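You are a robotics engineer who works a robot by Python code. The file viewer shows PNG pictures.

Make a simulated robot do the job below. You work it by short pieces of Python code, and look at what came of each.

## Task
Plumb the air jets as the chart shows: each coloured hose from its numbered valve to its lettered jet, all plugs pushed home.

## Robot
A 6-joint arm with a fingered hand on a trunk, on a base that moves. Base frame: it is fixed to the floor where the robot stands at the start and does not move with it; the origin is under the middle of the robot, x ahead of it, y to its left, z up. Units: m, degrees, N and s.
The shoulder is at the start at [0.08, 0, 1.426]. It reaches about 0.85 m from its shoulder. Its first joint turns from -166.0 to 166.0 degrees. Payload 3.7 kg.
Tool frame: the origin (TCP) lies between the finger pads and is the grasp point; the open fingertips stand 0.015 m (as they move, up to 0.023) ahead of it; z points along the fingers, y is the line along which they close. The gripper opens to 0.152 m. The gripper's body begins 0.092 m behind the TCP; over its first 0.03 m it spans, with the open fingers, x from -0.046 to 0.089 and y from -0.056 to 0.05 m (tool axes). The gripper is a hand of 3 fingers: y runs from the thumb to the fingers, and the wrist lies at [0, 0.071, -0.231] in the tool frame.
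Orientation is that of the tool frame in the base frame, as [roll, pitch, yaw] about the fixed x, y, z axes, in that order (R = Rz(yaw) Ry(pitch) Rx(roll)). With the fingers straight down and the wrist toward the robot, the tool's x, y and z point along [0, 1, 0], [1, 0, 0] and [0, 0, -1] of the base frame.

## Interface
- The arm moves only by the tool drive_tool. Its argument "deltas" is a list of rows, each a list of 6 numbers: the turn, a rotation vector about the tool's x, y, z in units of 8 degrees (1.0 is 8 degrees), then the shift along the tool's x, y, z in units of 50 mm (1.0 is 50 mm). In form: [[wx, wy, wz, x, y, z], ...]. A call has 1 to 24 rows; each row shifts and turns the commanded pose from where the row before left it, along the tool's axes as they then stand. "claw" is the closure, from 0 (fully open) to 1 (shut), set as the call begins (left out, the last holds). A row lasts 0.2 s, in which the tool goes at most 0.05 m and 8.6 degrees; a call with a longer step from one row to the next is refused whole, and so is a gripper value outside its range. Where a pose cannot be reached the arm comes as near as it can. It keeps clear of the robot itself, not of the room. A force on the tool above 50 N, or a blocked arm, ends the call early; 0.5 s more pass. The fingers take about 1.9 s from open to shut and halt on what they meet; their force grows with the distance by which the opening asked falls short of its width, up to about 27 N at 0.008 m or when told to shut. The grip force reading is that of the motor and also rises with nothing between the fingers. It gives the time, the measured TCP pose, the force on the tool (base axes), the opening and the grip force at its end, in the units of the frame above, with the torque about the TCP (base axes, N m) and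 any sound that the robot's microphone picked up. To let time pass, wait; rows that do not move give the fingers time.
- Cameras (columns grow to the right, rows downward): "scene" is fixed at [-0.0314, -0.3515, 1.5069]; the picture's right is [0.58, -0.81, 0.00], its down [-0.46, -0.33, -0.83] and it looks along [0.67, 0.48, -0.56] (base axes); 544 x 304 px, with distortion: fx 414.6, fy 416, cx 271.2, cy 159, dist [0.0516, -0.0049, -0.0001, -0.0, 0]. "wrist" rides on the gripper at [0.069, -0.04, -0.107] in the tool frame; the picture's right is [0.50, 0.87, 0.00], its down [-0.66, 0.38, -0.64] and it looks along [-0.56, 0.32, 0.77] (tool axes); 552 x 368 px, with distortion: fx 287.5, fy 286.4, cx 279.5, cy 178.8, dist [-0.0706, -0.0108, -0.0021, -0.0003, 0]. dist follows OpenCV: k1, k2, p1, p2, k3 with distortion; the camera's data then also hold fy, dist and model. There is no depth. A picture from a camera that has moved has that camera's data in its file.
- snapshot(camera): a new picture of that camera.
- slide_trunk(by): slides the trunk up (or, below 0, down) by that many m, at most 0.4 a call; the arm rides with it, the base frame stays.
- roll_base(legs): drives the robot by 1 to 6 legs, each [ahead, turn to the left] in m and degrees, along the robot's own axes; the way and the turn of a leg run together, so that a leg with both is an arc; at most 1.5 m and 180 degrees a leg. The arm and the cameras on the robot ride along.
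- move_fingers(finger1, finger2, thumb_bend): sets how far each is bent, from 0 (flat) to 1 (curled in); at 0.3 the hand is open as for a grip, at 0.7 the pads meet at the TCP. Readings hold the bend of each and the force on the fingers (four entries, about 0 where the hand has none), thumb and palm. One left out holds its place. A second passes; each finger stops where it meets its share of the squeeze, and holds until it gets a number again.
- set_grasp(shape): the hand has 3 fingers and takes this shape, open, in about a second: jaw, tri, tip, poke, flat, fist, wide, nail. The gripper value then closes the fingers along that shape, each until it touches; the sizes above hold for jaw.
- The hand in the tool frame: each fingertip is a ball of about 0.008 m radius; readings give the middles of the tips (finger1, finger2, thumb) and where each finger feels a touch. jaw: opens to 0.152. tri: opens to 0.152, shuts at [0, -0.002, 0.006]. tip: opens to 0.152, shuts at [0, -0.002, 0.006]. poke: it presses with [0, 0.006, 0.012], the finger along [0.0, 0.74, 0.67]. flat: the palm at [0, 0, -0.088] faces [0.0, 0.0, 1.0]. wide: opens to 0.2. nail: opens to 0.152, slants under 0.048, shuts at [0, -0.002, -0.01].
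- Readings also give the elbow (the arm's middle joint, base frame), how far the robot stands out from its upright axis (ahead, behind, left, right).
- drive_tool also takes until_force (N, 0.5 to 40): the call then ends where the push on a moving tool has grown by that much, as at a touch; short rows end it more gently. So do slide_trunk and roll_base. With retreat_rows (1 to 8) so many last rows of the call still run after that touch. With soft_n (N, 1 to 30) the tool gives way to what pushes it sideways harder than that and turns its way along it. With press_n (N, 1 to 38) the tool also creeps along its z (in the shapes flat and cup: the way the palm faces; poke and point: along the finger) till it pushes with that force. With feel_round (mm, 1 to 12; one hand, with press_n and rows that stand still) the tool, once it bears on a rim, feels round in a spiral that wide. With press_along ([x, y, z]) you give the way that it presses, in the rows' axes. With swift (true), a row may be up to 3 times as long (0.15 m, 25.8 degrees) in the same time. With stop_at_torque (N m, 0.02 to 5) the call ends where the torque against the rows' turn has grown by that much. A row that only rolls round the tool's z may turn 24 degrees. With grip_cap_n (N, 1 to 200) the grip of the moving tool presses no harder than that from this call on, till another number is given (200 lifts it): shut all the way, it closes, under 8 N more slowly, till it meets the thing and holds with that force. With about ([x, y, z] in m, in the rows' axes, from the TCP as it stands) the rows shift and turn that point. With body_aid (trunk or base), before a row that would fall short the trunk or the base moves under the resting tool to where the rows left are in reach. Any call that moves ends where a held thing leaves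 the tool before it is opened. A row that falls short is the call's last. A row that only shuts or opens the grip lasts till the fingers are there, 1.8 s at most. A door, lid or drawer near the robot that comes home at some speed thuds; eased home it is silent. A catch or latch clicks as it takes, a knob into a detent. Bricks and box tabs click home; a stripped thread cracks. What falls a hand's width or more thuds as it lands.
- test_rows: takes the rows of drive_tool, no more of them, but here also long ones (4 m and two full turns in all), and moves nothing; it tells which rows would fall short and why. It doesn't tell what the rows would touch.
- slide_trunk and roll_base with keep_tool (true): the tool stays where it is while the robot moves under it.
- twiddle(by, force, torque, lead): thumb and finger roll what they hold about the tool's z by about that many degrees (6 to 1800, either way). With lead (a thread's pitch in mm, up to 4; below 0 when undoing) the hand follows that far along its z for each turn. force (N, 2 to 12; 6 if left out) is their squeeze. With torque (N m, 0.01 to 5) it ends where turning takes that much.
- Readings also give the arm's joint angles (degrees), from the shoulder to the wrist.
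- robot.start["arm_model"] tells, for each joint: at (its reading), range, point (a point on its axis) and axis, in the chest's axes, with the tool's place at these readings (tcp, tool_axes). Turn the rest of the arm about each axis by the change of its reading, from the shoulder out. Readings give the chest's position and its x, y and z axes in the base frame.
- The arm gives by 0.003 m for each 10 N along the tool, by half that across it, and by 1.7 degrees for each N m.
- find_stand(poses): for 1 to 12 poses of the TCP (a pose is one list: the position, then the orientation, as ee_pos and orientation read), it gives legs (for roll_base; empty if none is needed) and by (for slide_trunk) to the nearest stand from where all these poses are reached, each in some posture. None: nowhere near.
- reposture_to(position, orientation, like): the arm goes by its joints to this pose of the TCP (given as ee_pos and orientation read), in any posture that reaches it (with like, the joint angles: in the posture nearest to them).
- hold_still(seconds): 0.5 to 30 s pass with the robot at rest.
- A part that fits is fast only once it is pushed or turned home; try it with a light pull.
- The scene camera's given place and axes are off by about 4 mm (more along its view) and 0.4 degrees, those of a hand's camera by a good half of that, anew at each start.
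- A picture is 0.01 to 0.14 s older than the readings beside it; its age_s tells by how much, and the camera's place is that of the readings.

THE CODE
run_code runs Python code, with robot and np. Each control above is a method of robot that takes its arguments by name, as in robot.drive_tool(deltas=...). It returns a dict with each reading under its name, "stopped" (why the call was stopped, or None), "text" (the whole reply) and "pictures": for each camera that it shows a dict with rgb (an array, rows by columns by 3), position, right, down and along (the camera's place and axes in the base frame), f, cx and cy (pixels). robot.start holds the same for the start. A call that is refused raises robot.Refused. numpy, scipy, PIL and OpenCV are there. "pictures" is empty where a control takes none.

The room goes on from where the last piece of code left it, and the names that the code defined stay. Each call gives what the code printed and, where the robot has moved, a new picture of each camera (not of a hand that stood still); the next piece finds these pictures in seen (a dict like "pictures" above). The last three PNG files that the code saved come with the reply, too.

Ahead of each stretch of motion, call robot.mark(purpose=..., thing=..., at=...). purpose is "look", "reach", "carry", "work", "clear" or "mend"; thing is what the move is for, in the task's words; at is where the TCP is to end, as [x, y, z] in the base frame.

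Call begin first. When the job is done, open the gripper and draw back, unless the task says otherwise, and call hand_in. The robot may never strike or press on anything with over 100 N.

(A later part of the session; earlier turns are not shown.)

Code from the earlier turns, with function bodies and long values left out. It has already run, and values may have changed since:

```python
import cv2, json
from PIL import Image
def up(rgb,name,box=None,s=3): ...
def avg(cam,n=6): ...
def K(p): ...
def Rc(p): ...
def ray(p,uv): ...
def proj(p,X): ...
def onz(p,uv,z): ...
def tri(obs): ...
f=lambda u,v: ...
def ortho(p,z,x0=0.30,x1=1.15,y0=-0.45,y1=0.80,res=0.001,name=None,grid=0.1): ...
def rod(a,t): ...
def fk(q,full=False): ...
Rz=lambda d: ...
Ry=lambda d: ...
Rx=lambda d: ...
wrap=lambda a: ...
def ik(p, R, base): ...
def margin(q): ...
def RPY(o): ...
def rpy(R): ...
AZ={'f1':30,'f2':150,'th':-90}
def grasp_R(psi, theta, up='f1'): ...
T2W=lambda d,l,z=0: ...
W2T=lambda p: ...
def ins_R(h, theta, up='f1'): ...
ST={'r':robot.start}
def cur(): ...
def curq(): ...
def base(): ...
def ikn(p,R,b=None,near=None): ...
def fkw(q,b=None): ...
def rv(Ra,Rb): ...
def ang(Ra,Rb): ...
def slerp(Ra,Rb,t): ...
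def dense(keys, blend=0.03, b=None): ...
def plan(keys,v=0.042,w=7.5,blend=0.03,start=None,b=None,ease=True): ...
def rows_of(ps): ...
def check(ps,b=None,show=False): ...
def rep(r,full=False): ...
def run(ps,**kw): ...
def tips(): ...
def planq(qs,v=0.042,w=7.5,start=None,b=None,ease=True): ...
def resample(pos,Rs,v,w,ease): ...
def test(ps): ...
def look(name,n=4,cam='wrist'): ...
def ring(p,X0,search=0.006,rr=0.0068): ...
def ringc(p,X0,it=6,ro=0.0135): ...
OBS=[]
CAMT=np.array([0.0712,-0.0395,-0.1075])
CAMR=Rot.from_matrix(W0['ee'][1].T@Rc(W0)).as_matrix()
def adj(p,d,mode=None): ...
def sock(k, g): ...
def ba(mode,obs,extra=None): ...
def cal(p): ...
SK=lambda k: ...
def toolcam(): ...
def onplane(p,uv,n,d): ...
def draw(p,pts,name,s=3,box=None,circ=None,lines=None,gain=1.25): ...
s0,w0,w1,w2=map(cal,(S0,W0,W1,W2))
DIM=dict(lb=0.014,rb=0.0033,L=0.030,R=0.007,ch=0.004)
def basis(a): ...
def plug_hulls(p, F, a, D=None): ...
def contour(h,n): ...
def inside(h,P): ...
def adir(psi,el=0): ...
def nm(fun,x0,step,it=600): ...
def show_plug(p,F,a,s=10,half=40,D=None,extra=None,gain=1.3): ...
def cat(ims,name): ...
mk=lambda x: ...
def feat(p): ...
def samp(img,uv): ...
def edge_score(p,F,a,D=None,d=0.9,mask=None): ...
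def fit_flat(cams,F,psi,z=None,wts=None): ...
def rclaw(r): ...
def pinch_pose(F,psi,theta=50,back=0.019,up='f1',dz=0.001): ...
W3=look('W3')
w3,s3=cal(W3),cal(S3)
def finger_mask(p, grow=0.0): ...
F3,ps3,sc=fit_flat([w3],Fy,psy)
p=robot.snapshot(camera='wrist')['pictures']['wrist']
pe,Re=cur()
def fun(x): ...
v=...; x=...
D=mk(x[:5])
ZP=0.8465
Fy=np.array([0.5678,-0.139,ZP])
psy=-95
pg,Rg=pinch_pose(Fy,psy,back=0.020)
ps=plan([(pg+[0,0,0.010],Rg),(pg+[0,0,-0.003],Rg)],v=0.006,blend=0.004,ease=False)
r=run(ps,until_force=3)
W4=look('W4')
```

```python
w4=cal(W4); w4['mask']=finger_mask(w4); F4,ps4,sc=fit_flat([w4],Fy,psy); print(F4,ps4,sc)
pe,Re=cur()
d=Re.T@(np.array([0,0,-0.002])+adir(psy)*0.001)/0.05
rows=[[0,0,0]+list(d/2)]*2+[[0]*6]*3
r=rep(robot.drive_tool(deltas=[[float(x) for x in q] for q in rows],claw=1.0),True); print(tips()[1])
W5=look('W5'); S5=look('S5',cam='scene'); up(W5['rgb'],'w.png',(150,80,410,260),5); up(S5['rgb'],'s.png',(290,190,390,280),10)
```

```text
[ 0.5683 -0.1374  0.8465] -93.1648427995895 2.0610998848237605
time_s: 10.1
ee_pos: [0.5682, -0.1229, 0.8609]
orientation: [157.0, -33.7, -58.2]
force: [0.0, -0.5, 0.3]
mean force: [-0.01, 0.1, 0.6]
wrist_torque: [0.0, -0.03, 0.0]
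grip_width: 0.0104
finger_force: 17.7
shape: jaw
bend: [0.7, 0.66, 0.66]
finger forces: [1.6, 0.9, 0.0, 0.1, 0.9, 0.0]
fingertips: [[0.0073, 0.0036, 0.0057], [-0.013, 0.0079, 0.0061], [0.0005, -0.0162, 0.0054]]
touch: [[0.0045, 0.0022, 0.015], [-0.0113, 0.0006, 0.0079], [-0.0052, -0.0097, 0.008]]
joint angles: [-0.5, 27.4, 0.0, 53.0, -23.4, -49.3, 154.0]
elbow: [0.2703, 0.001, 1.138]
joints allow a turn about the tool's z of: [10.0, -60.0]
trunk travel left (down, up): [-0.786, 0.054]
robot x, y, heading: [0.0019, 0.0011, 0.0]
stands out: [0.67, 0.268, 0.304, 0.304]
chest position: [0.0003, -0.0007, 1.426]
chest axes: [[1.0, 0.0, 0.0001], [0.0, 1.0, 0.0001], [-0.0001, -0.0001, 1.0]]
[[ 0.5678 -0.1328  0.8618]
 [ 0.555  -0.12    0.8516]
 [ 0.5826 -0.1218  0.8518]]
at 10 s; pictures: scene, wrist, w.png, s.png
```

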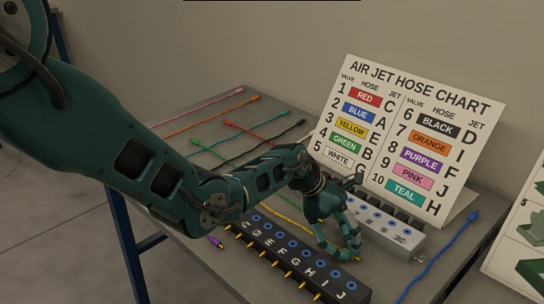

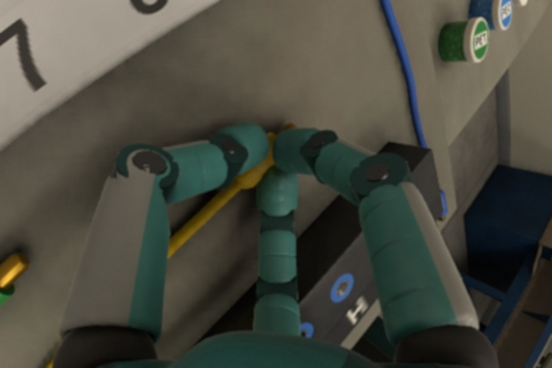

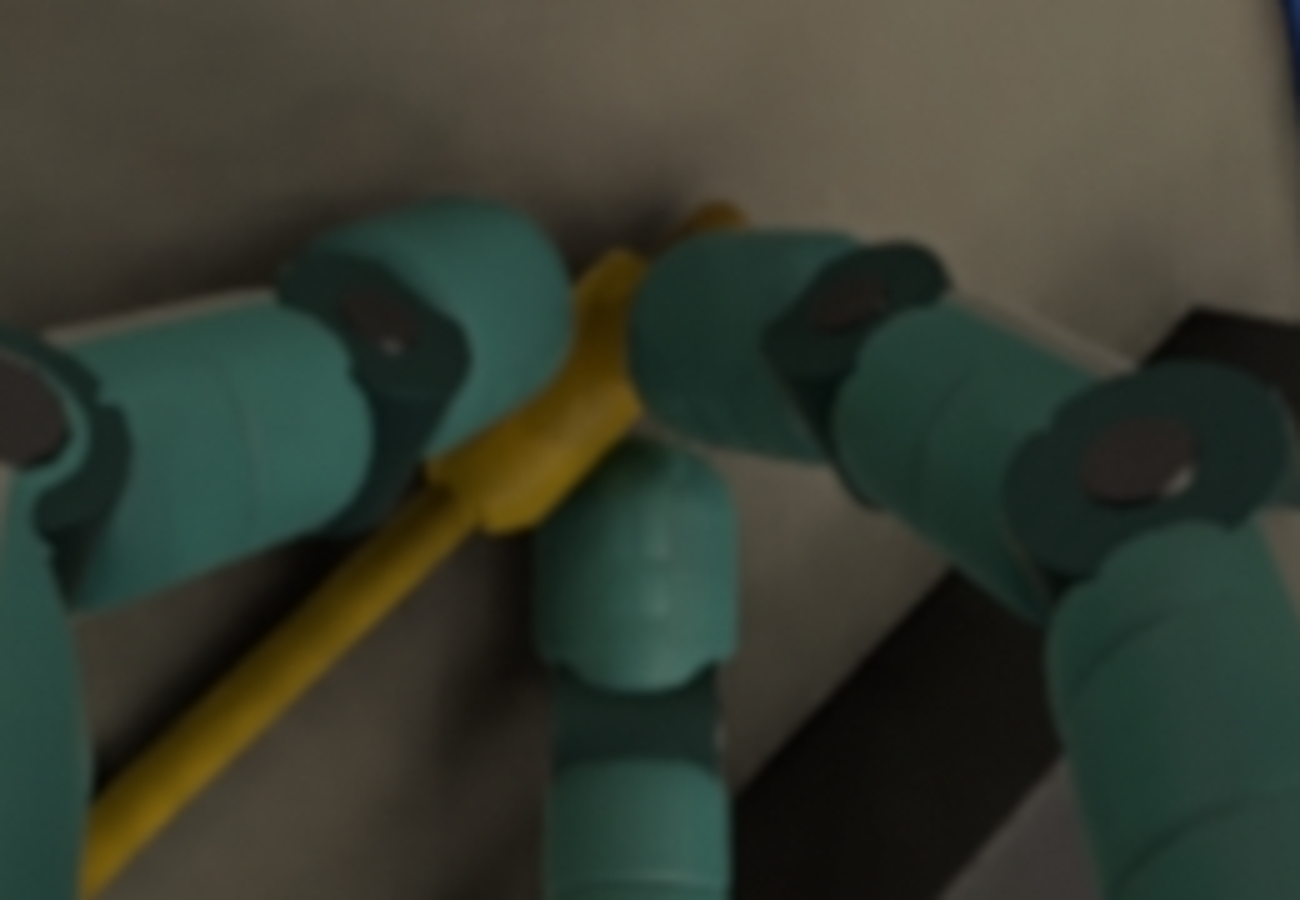

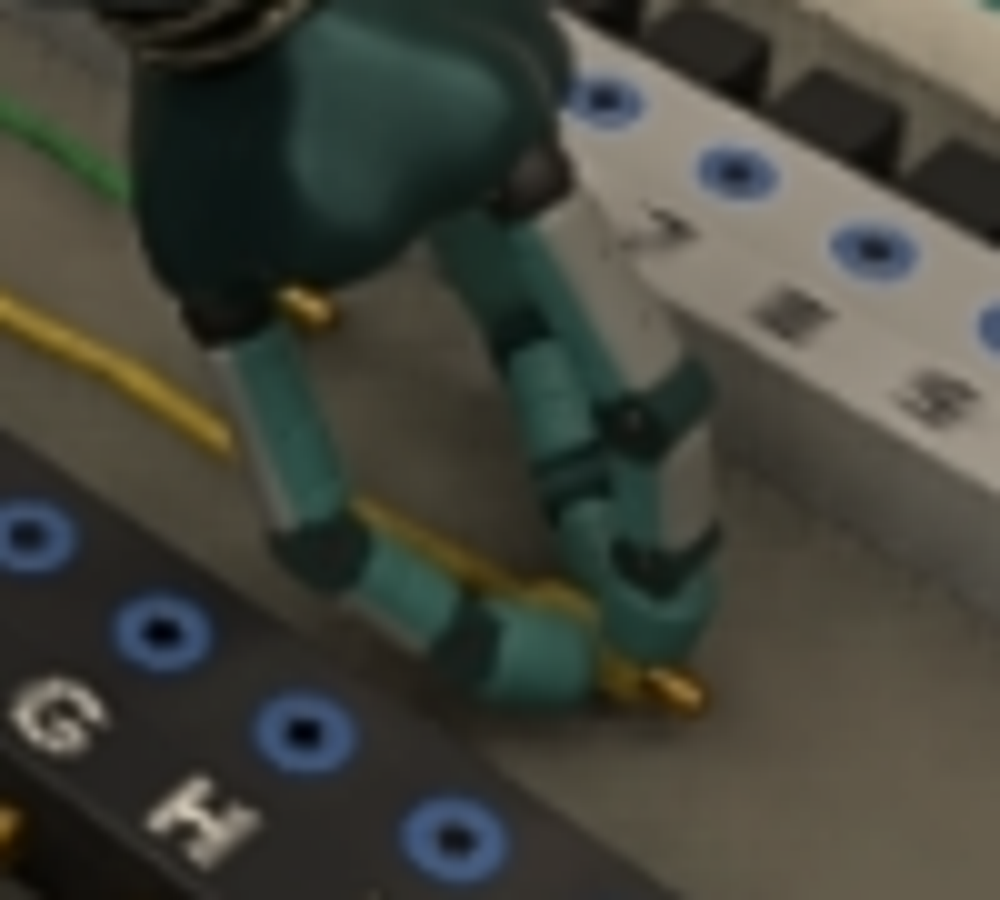

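```python
def fing():
    r=ST['r']; print('bend',r['bend'],'ff',r['finger forces'],'tips',r['fingertips'],'touch',r.get('touch'),'gf',r['finger_force'],'w',r['grip_width'])
r=rep(robot.hold_still(seconds=1.0)); fing()
```

```text
t 11.6 pos [0.5697, -0.1233, 0.8611] ori [157.2, -33.7, -58.3] F [-0.6, -1.2, 3.5] w 0.0106 gf 27.5 chz 1.4251 stop None ['mean force: [-0.75, -1.17, 3.45]', 'touch: [[0.0013, 0.0014, 0.0117], [-0.0096, 0.0011, 0.011], [-0.0046, -0.0092, 0.0085]]']
bend [0.72, 0.69, 0.67] ff [20.8, 22.2, 0.0, 0.0, 24.7, 0.0] tips [[0.0045, 0.0027, 0.0047], [-0.0095, 0.006, 0.0063], [-0.0006, -0.0109, 0.0028]] touch [[0.0013, 0.0014, 0.0117], [-0.0096, 0.0011, 0.011], [-0.0046, -0.0092, 0.0085]] gf 27.5 w 0.0106
at 12 s; pictures: scene, wrist
```

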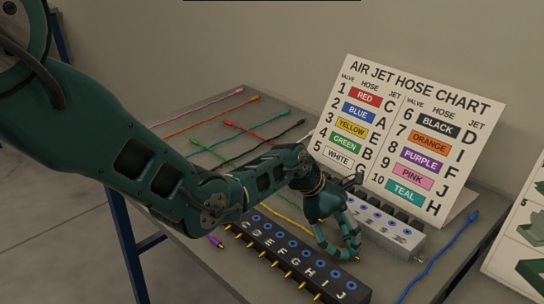

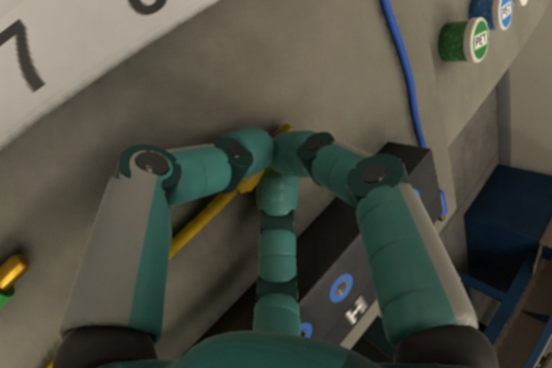

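```python
print(tips()[1])
W6=look('W6'); S6=look('S6',cam='scene'); up(W6['rgb'],'w.png',(190,100,370,230),7); up(S6['rgb'],'s.png',(310,220,380,280),14)
```

```text
[[ 0.569  -0.1303  0.8609]
 [ 0.5598 -0.1224  0.8529]
 [ 0.579  -0.1214  0.8551]]
at 12 s; pictures: w.png, s.png
```

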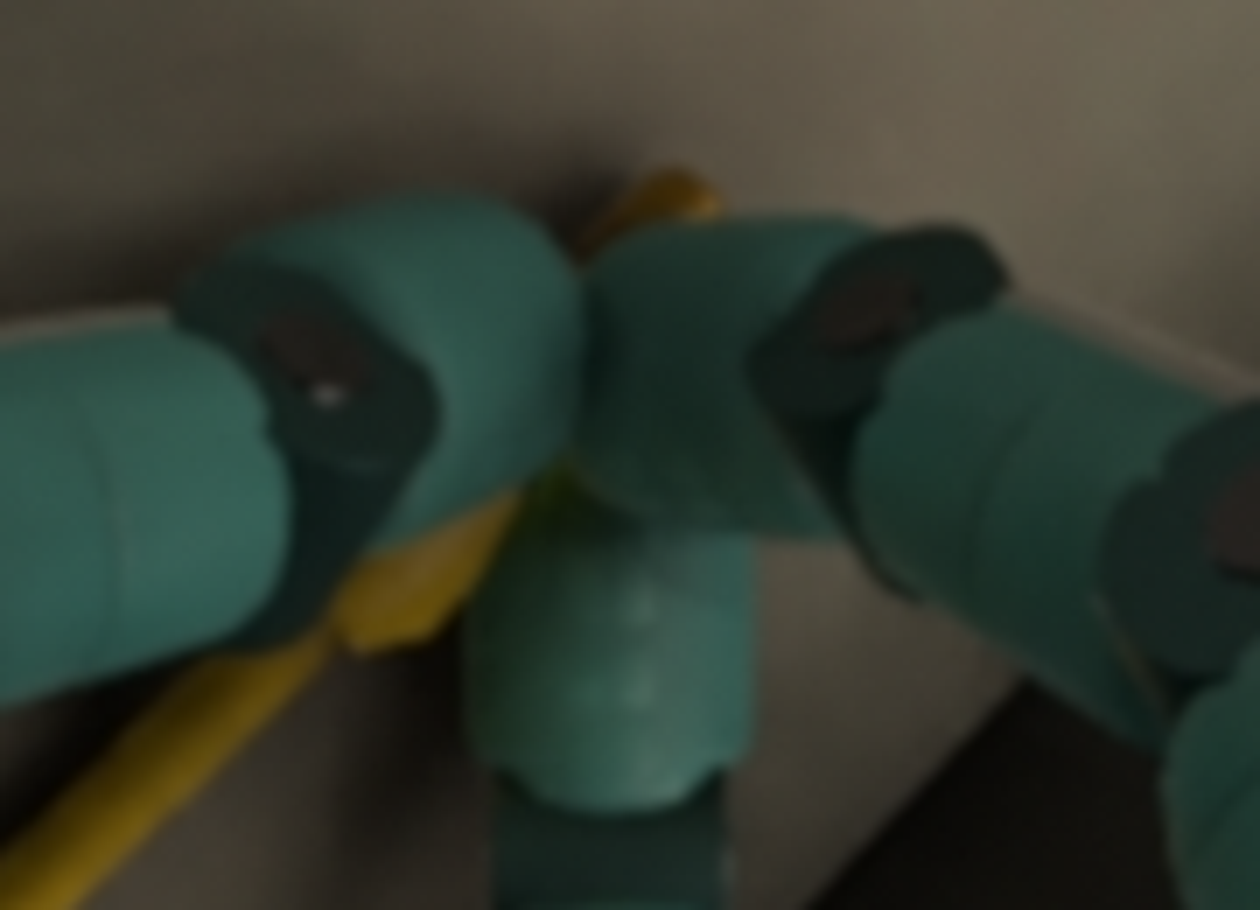

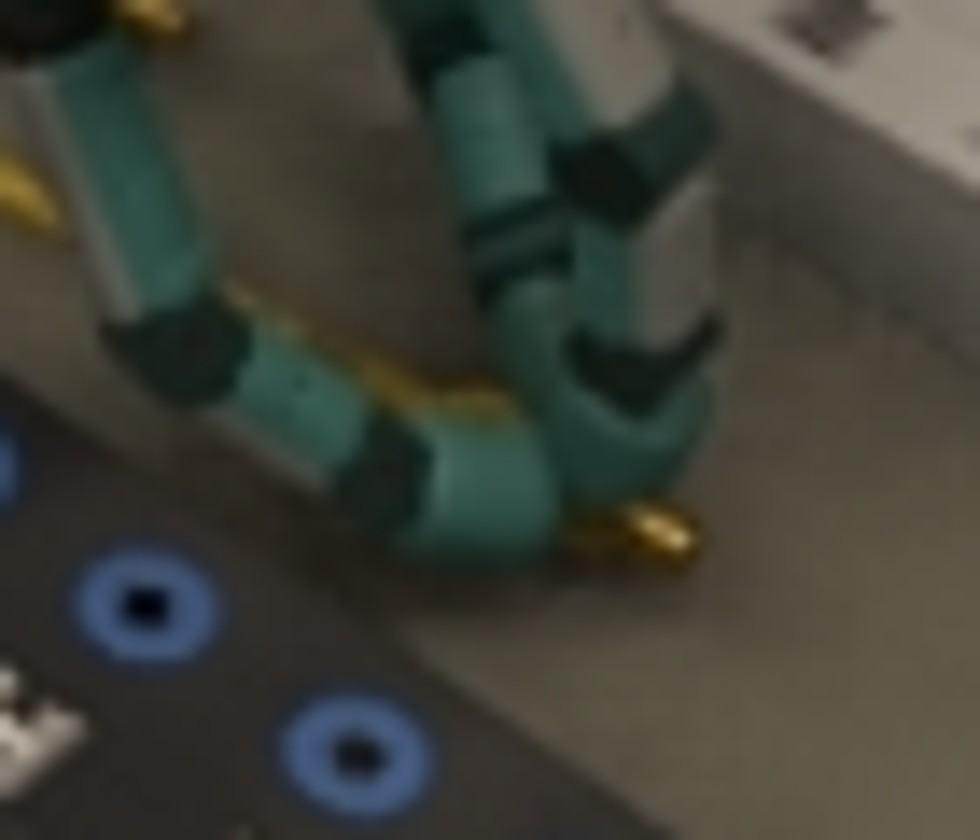

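```python
robot.mark(purpose='carry',thing='yellow hose plug',at=[0.57,-0.123,0.885])
pe,Re=cur()
r=run(plan([(pe+[0,0,0.025],Re)],v=0.006,ease=False)); fing()
W7=look('W7'); S7=look('S7',cam='scene'); up(W7['rgb'],'w.png',(150,80,410,260),5); up(S7['rgb'],'s.png',(300,200,390,280),12)
```

```text
t 12.9 pos [0.5708, -0.1224, 0.8851] ori [157.2, -33.7, -58.2] F [0.1, -0.3, 0.5] w 0.0097 gf 19.1 chz 1.4255 stop None ['touch: [[-0.0005, -0.0006, 0.0082], [-0.0088, 0.0007, 0.0108], [-0.0028, -0.0083, 0.0081]]', "joints allow a turn about the tool's z of: [10.0, -70.0]"]
bend [0.72, 0.69, 0.67] ff [15.7, 14.4, 0.0, 0.1, 15.8, 0.0] tips [[0.0029, 0.001, 0.0037], [-0.0095, 0.006, 0.0063], [-0.0001, -0.0108, 0.0037]] touch [[-0.0005, -0.0006, 0.0082], [-0.0088, 0.0007, 0.0108], [-0.0028, -0.0083, 0.0081]] gf 19.1 w 0.0097
at 13 s; pictures: scene, wrist, w.png, s.png
```

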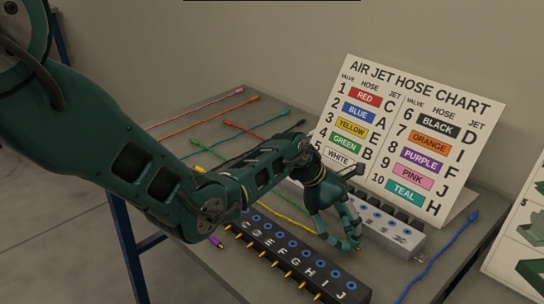

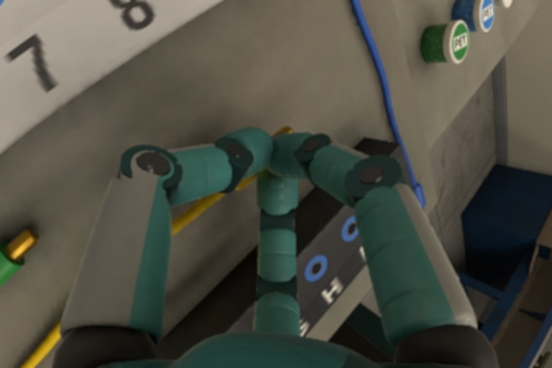

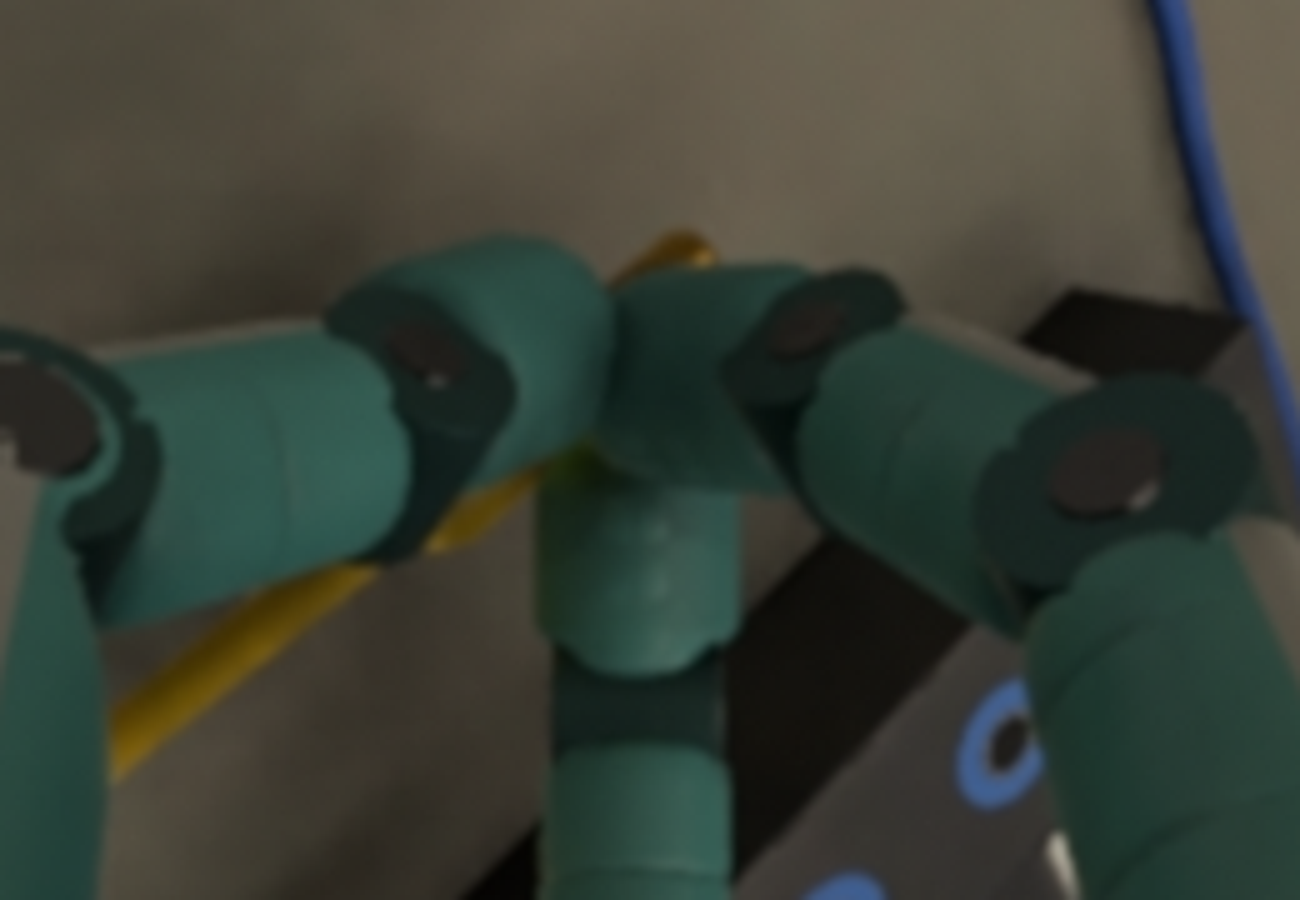

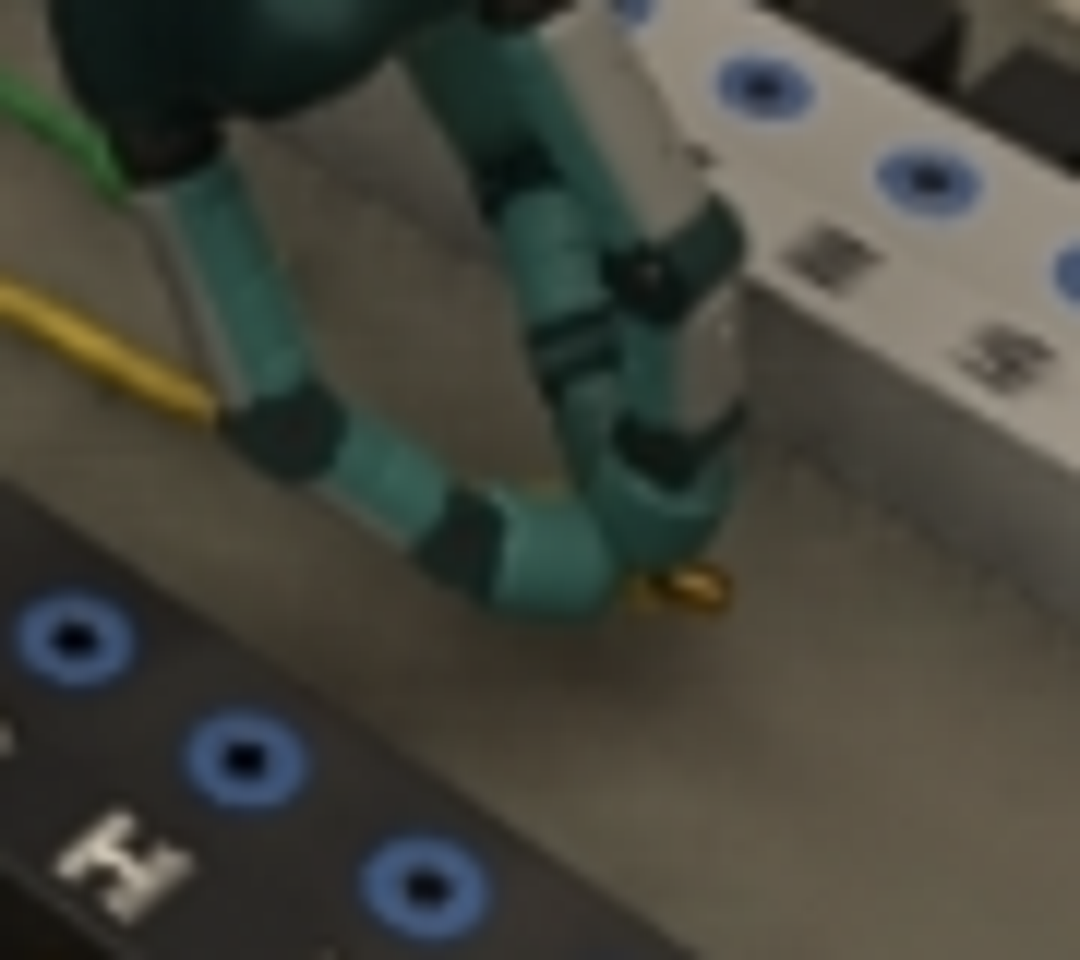

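```python
robot.mark(purpose='mend',thing='yellow hose plug',at=[0.569,-0.118,0.88])
pe,Re=cur()
r=run(plan([(pe+[0,0,-0.023],Re)],v=0.012,ease=False)); fing()
r=rep(robot.drive_tool(deltas=[[0.0]*6],claw=0.78)); fing()
pe,Re=cur(); Rg=grasp_R(-95,42)
ps=plan([(pe+[0,0.006,0.022],Rg)],v=0.012); print(check(ps)); r=run(ps)
r=rep(robot.move_fingers(finger1=1.0)); fing()
W8=look('W8'); S8=look('S8',cam='scene'); up(W8['rgb'],'w.png',s=3); up(S8['rgb'],'s.png',(290,180,390,280),10)
```

```text
t 13.9 pos [0.5694, -0.1236, 0.8646] ori [157.3, -33.9, -58.4] F [0.3, -1.5, 2.6] w 0.0094 gf 25.6 chz 1.4252 stop None ['touch: [-, [-0.0081, 0.0007, 0.0113], [-0.0022, -0.0087, 0.008]]', "joints allow a turn about the tool's z of: [10.0, -60.0]"]
bend [0.72, 0.69, 0.67] ff [0.0, 15.7, 0.0, 0.0, 18.7, 0.0] tips [[0.0022, 0.0014, 0.0043], [-0.0105, 0.0047, 0.0059], [-0.0001, -0.0108, 0.0037]] touch [None, [-0.0081, 0.0007, 0.0113], [-0.0022, -0.0087, 0.008]] gf 25.6 w 0.0094
t 15.0 pos [0.5692, -0.1225, 0.8635] ori [157.1, -33.7, -58.3] F [-0.7, -0.2, 2.0] w 0.034 gf 0.0 chz 1.4251 stop None ['mean force: [-0.07, -0.8, 2.37]', 'touch: [-, -, [-0.0055, -0.0265, 0.0164]]', "joints allow a turn about the tool's z of: [10.0, -60.0]"]
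bend [0.61, 0.61, 0.61] ff [0.1, 0.0, 0.1, 0.1, 1.7, 0.1] tips [[0.0218, 0.013, 0.005], [-0.0219, 0.0129, 0.0065], [0.0003, -0.0251, 0.0057]] touch [None, None, [-0.0055, -0.0265, 0.0164]] gf 0.0 w 0.034
rows 2 margin 14 maxstep 5 minJ6 50 end [ -5.  28.  54. -33. -54. 158.]
t 15.8 pos [0.5687, -0.1156, 0.8846] ori [151.1, -40.2, -54.3] F [-0.1, -0.6, -0.3] w 0.035 gf 0.1 chz 1.4248 stop None ["joints allow a turn about the tool's z of: [10.0, -60.0]"]
t 17.1 pos [0.569, -0.116, 0.8846] ori [151.1, -40.2, -54.3] F [0.2, 0.0, -0.3] w 0.0248 gf 0.1 chz 1.4257 stop None ['mean force: [0.2, 0.04, 0.06]']
bend [0.9, 0.61, 0.62] ff [0.0, 0.1, 0.0, 0.1, 0.0, 0.0] tips [[-0.0178, -0.0096, -0.0261], [-0.0219, 0.0129, 0.0065], [-0.0006, -0.0253, 0.007]] touch None gf 0.1 w 0.0248
at 17 s; pictures: scene, wrist, w.png, s.png
```

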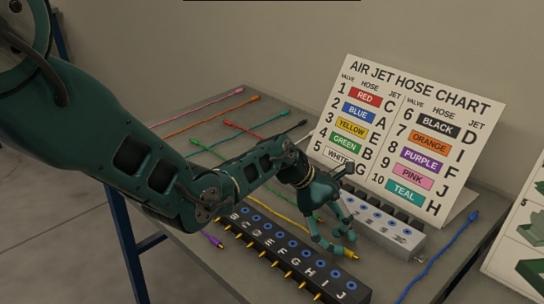

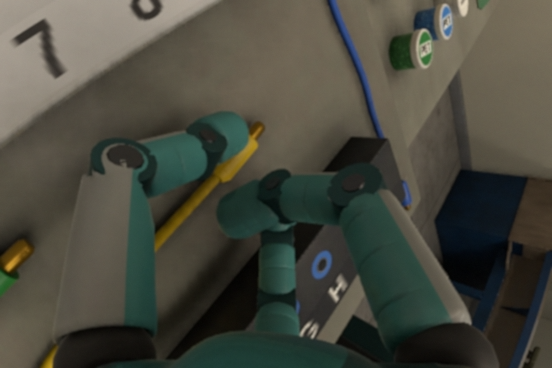

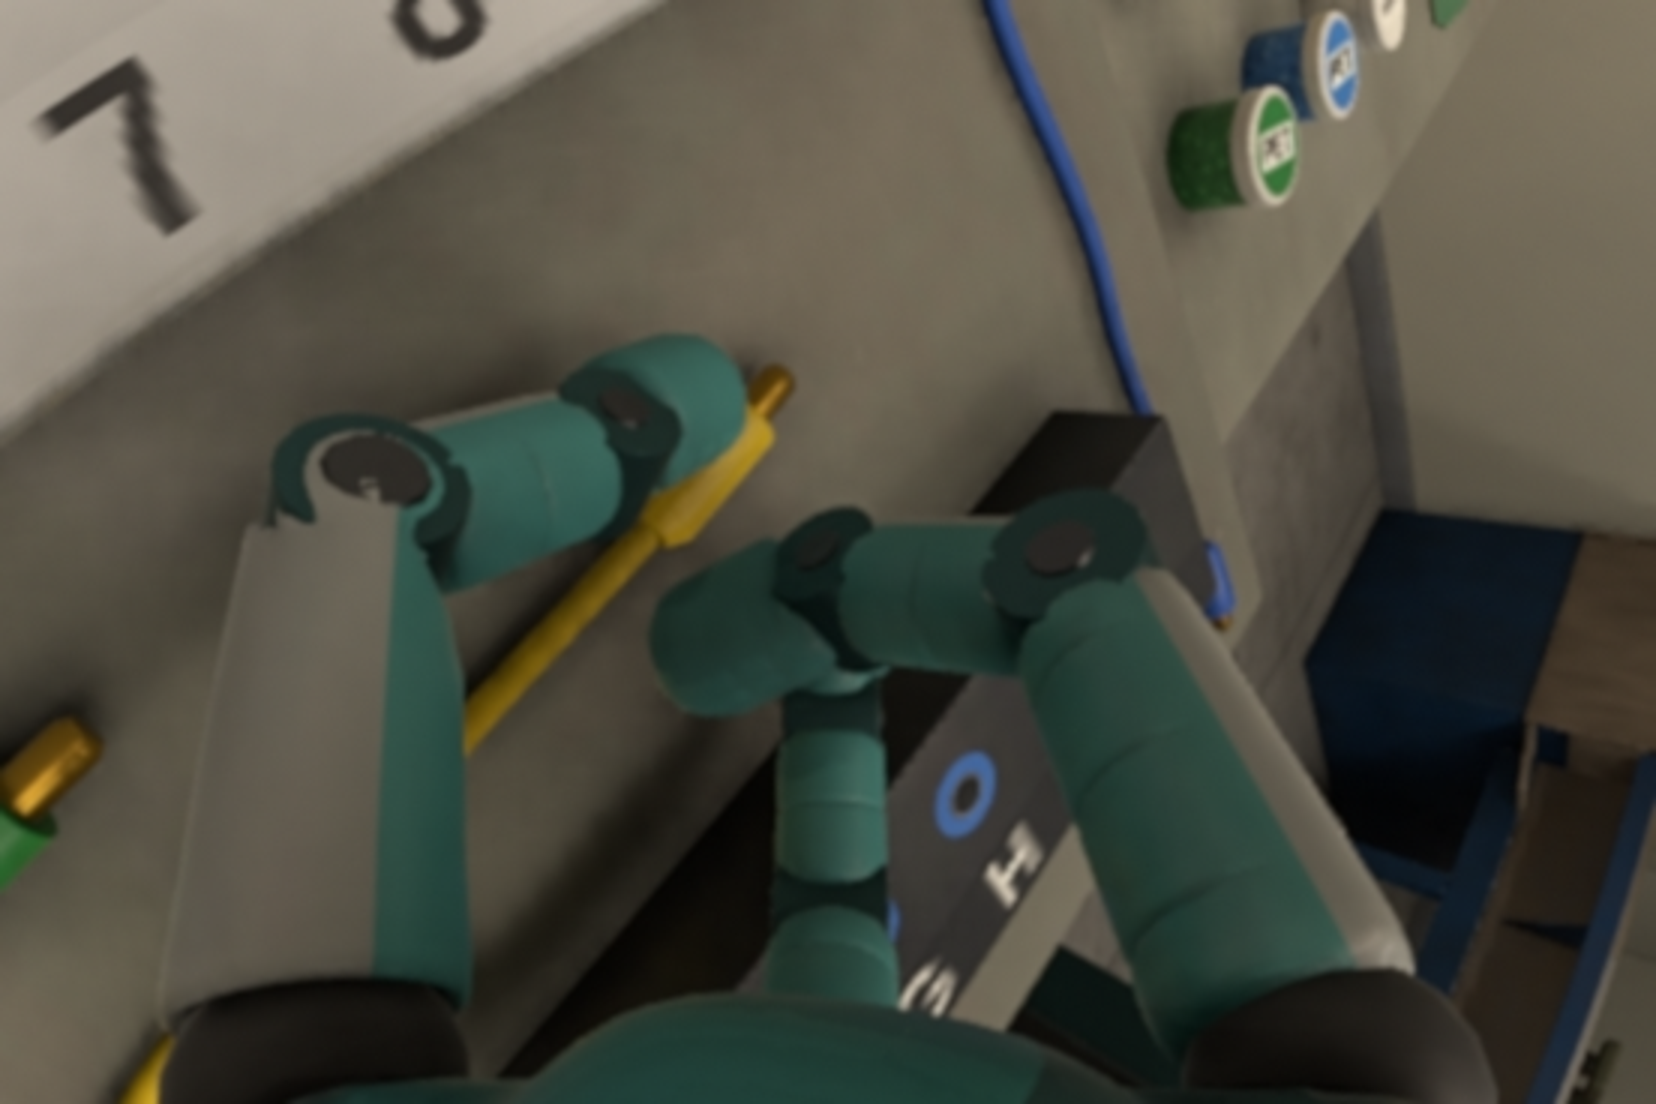

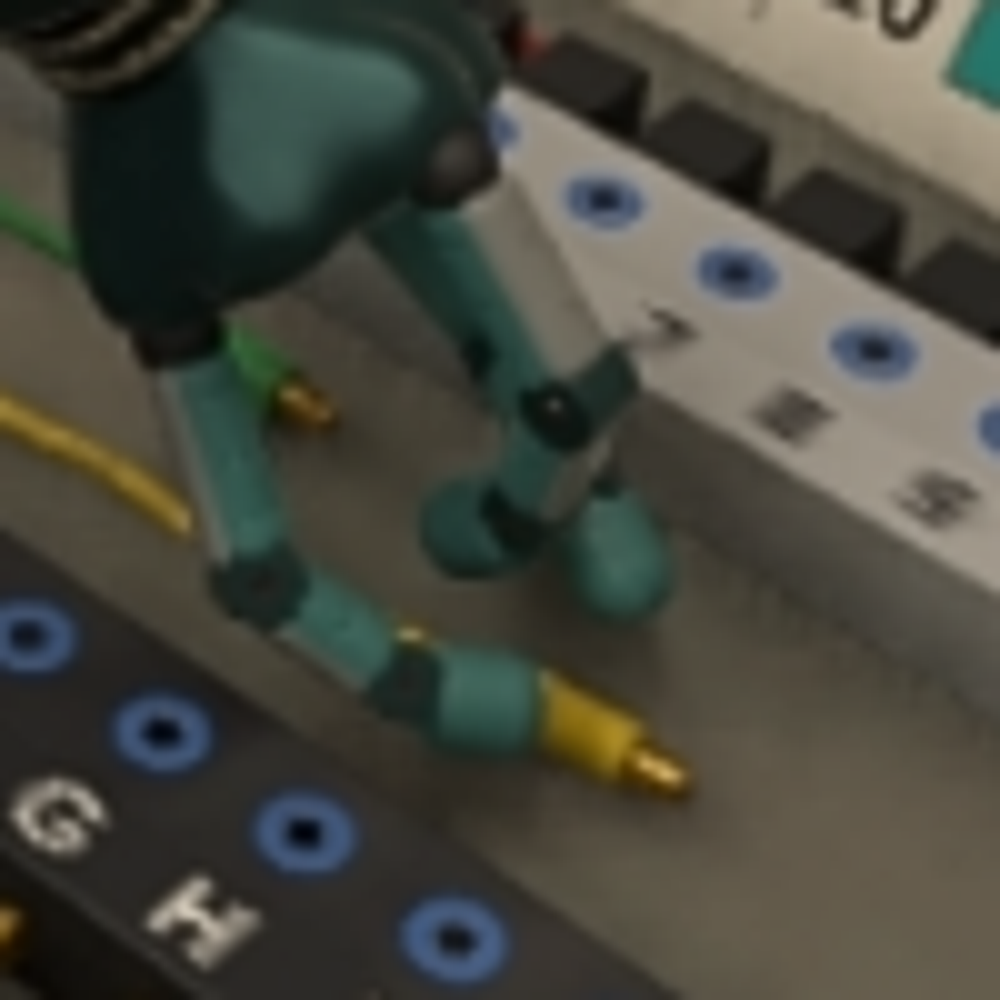

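```python
def finger_mask(p,grow=0.0):
    m=np.ones(p['rgb'].shape[:2],np.float32); pe,Re=p['ee']
    for t,fn in zip(p['tips'],('f1','f2','th')):
        if p['f']<400 and fn=='f2': continue
        e=Rz(AZ[fn])@[1,0,0]; r=t@e
        if t[2]<-0.012: chain=[t,e*(r+0.022)+[0,0,t[2]+0.006],e*0.034+[0,0,-0.038],e*0.04+[0,0,-0.09]]
        else: chain=[t+[0,0,0.002],e*(r+0.012)+[0,0,-0.011],e*(0.046+0.42*r)+[0,0,-0.041],e*0.04+[0,0,-0.09]]
        for a,b in zip(chain[:-1],chain[1:]):
            for u in np.linspace(0,1,10):
                X=pe+Re@(a+(b-a)*u); d=(X-p['position'])@p['along']; c=proj(p,X)
                cv2.circle(m,(int(round(c[0])),int(round(c[1]))),int(round(p['f']*(0.0108+grow)/d)),0,-1)
    return m
def camm(p):
    c=cal(p); c['mask']=finger_mask(c); return c
w8,s8=camm(W8),camm(S8)
F8,ps8,sc=fit_flat([w8],Fy,psy); print(F8,ps8,sc); print(fit_flat([s8],Fy,psy))
def pinch_pose(F,psi,theta=42,back=0.020,up='f1',dz=0.004):
    R=grasp_R(psi,theta,up); G=F-adir(psi)*back+[0,0,dz]; off=Rz(AZ[up])@np.array([-0.008,0,0.006])
    return G-R@off,R
cat([show_plug(w8,F8,adir(ps8),6,70),show_plug(s8,F8,adir(ps8),10,42),(w8['rgb']*(0.5+0.5*w8['mask'][...,None])).astype(np.uint8)[:,100:450]],'a.png')
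print(pinch_pose(F8,ps8)[0],cur()[0])
```

```text
[ 0.5694 -0.131   0.8465] -93.51609558540758 2.1172417932305696
(array([ 0.568 , -0.1333,  0.8465]), np.float64(-103.714242035509), np.float64(2.406603856073162))
[ 0.5706 -0.1119  0.8605] [ 0.569  -0.116   0.8846]
at 17 s; pictures: none, as the robot has not moved
```

```python
Image.open('a.png').save('a0.png')
robot.mark(purpose='reach',thing='yellow hose plug',at=[0.570,-0.113,0.86])
r=rep(robot.move_fingers(finger2=0.63,thumb_bend=0.63)); fing()
F8=np.array([0.569,-0.1318,ZP]); pg,Rg=pinch_pose(F8,-95)
ps=plan([(pg+[0,0,0.012],Rg),(pg+[0,0,-0.005],Rg)],v=0.006,blend=0.004,ease=False); print(check(ps))
r=run(ps,until_force=3,grip_cap_n=14); fing(); print(tips()[1])
W9=look('W9'); w9=camm(W9); F9,ps9,sc=fit_flat([w9],F8,-95); print(F9,ps9,sc)
cat([show_plug(w9,F9,adir(ps9),6,70)],'a.png')
```

```text
t 18.4 pos [0.5689, -0.1161, 0.8846] ori [151.1, -40.2, -54.3] F [0.2, -0.1, 0.4] w 0.036 gf 0.0 chz 1.4257 stop None ['mean force: [-0.03, -0.01, -0.2]']
bend [1.0, 0.63, 0.64] ff [0.0, 0.0, 0.1, 0.1, 0.0, 0.0] tips [[-0.0189, -0.0108, -0.0477], [-0.0196, 0.0109, 0.0053], [-0.0008, -0.0151, -0.0002]] touch None gf 0.0 w 0.036
rows 5 margin 6 maxstep 3 minJ6 46 end [ -5.  31.  41. -39. -46. 166.]
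t 20.3 pos [0.572, -0.1142, 0.8616] ori [151.1, -40.2, -54.3] F [-0.3, 0.2, 1.0] w 0.0346 gf 1.1 chz 1.4257 stop stopped in row 5: the force on the tool changed by as much as was asked; the commanded pose now lies on the row's line, as far along as the tool got ['touch: [-, [-0.0225, 0.0065, 0.014], -]', "joints allow a turn about the tool's z of: [0.0, -50.0]", "stopped in row 5: the force on the tool changed by as much as was asked; the commanded pose now lies on the row's line, as far along as the tool got"]
bend [1.0, 0.63, 0.64] ff [0.0, 1.2, 0.0, 0.0, 0.1, 0.0] tips [[-0.0189, -0.0108, -0.0477], [-0.018, 0.0102, 0.0067], [-0.0002, -0.0126, -0.0011]] touch [None, [-0.0225, 0.0065, 0.014], None] gf 1.1 w 0.0346
[[ 0.5762 -0.0644  0.8773]
 [ 0.5544 -0.1106  0.8493]
 [ 0.5832 -0.11    0.8576]]
[ 0.5678 -0.1332  0.8465] -92.41411341746114 2.1673775363852266
at 20 s; pictures: scene, wrist, a.png
```

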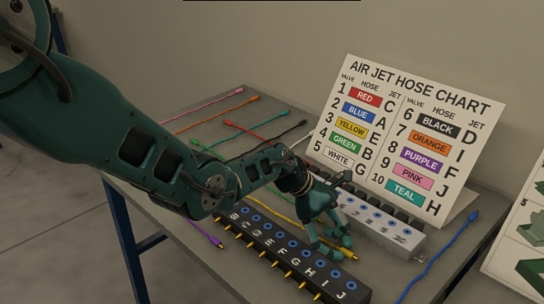

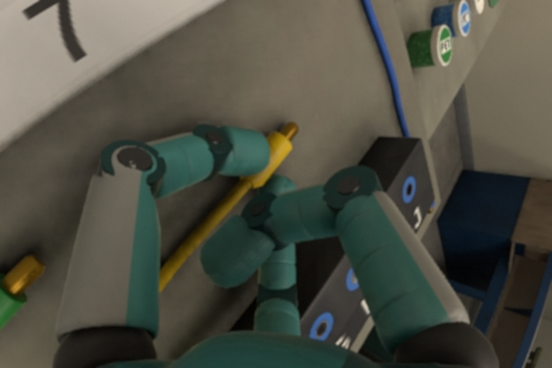

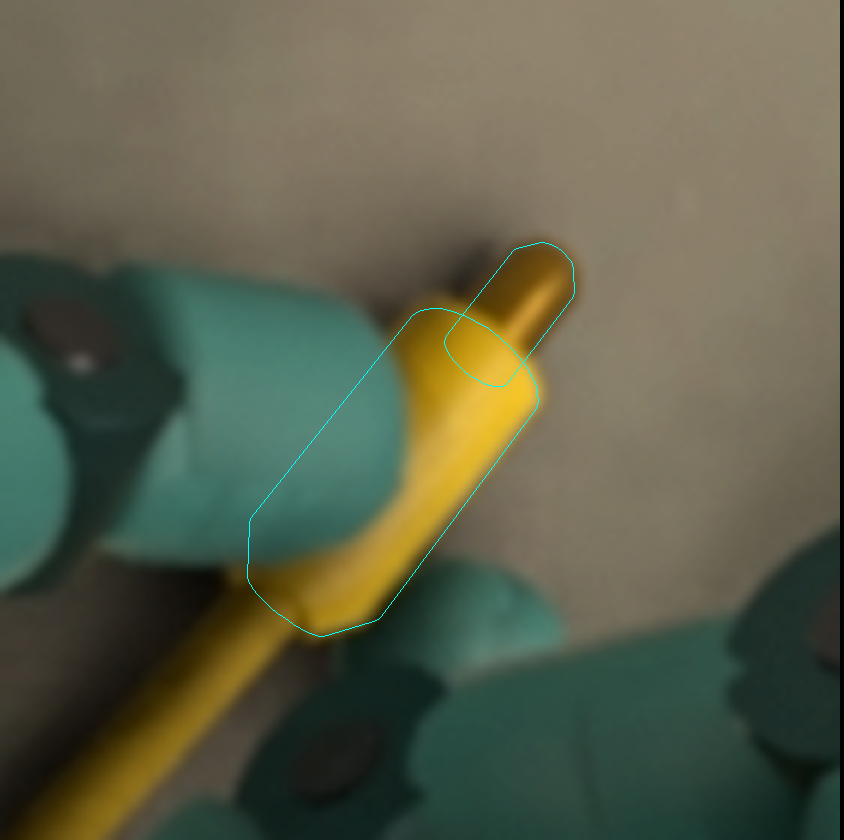

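```python
r=rep(robot.move_fingers(finger1=0.9,thumb_bend=0.63)); fing(); print(tips()[1])
```

```text
t 21.6 pos [0.5706, -0.1124, 0.8606] ori [151.1, -40.2, -54.3] F [-1.0, -0.7, 2.7] w 0.0184 gf 0.8 chz 1.4242 stop None ['mean force: [0.12, 0.21, 2.19]', 'touch: [-, [-0.0199, 0.0055, 0.0163], -]']
bend [0.91, 0.63, 0.64] ff [0.0, 2.3, 0.0, 0.0, 0.0, 0.0] tips [[-0.0165, -0.0097, -0.03], [-0.0175, 0.0099, 0.0075], [-0.0002, -0.0126, -0.0011]] touch [None, [-0.0199, 0.0055, 0.0163], None] gf 0.8 w 0.0184
[[ 0.5738 -0.0774  0.8664]
 [ 0.5535 -0.1097  0.8479]
 [ 0.5818 -0.1082  0.8566]]
at 22 s; pictures: scene, wrist
```

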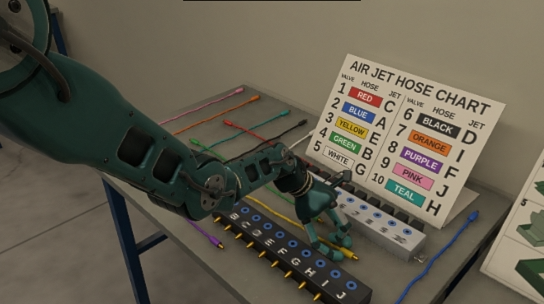

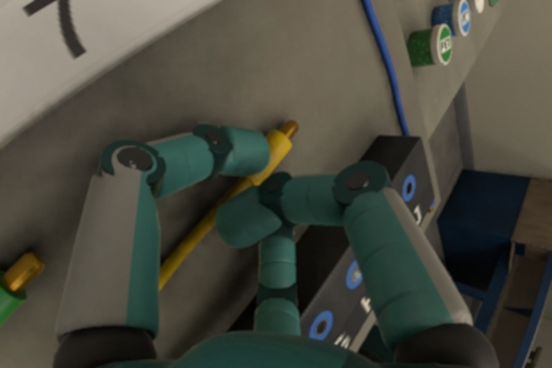

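```python
robot.mark(purpose='mend',thing='yellow hose plug',at=[0.571,-0.112,0.885])
AZ['f1']=37
def pinch_pose(F,psi,theta=42,back=0.020,dz=0.004):
    R=grasp_R(psi,theta,'f1'); G=F-adir(psi)*back+[0,0,dz]; off=Rz(AZ['f1'])@np.array([-0.0087,0.0044,0.006])
    return G-R@off,R
Fy=np.array([0.5682,-0.1325,ZP]); pg,Rg=pinch_pose(Fy,-94)
ps=plan([(pg+[0,0,0.026],Rg)],v=0.012); print(check(ps)); print(ikn(pg,Rg))
r=run(ps)
r=rep(robot.drive_tool(deltas=[[0.0]*6]*6,claw=0.92)); fing()
```

```text
rows 4 margin 11 maxstep 6 minJ6 47 end [ -4.  29.  54. -27. -56. 148.]
[ -4.0993  31.1372  43.459  -30.3609 -48.6912 152.7217]
t 22.9 pos [0.5746, -0.1164, 0.8867] ori [146.2, -36.2, -45.6] F [0.5, -0.2, 0.4] w 0.0167 gf 0.0 chz 1.4259 stop None ["joints allow a turn about the tool's z of: [10.0, -50.0]"]
t 26.4 pos [0.5748, -0.1161, 0.8865] ori [146.2, -36.3, -45.6] F [-0.5, 0.6, -0.1] w 0.0119 gf 0.1 chz 1.4259 stop None ['mean force: [-0.07, -0.01, -0.13]', "joints allow a turn about the tool's z of: [10.0, -50.0]"]
bend [0.67, 0.67, 0.67] ff [0.0, 0.1, 0.0, 0.0, 0.0, 0.0] tips [[0.0118, 0.0078, 0.0064], [-0.0121, 0.0072, 0.0065], [-0.0005, -0.0141, 0.0057]] touch None gf 0.1 w 0.0119
at 26 s; pictures: scene, wrist
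```

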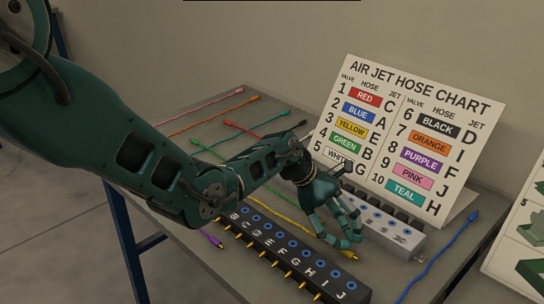

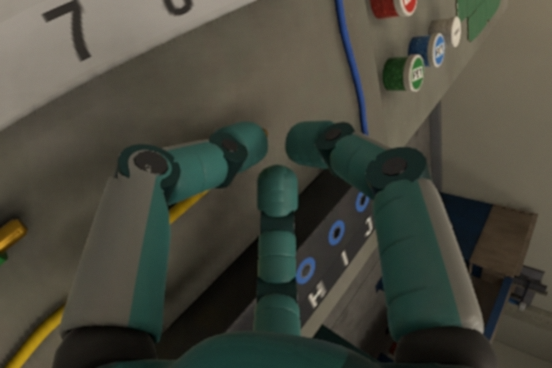

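```python
robot.mark(purpose='reach',thing='yellow hose plug',at=list(map(float,pg)))
r=rep(robot.move_fingers(finger1=1.0,finger2=0.605)); fing()
ps=plan([(pg+[0,0,0.008],Rg)],v=0.008,ease=False); r=run(ps); fing()
W10=look('W10'); w10=camm(W10); F10,ps10,sc=fit_flat([w10],Fy,-94); print(F10,ps10,sc)
cat([show_plug(w10,F10,adir(ps10),6,70),w10['rgb']],'a.png'); print(tips()[1])
```

```text
t 27.7 pos [0.5748, -0.116, 0.8865] ori [146.2, -36.3, -45.6] F [-0.5, 0.3, -0.6] w 0.0091 gf 0.2 chz 1.4259 stop None ['mean force: [-0.16, 0.12, -0.11]']
bend [0.83, 0.6, 0.67] ff [0.0, 0.1, 0.0, 0.1, 0.0, 0.0] tips [[-0.013, -0.0072, -0.013], [-0.0243, 0.0139, 0.0063], [0.0001, -0.0156, 0.006]] touch None gf 0.2 w 0.0091
t 28.8 pos [0.5729, -0.114, 0.8688] ori [146.1, -36.3, -45.5] F [0.2, -0.8, 0.1] w 0.0244 gf 0.1 chz 1.4259 stop None ["joints allow a turn about the tool's z of: [10.0, -40.0]"]
bend [0.91, 0.6, 0.68] ff [0.0, 0.0, 0.0, 0.0, 0.0, 0.0] tips [[-0.0192, -0.0114, -0.028], [-0.0243, 0.0139, 0.0063], [0.0001, -0.0156, 0.006]] touch None gf 0.1 w 0.0244
[ 0.5676 -0.1317  0.8465] -93.89926140752718 2.0700418441241517
[[ 0.5729 -0.0783  0.871 ]
 [ 0.5474 -0.1095  0.8564]
 [ 0.5855 -0.1131  0.8578]]
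at 29 s; pictures: scene, wrist, a.png
```

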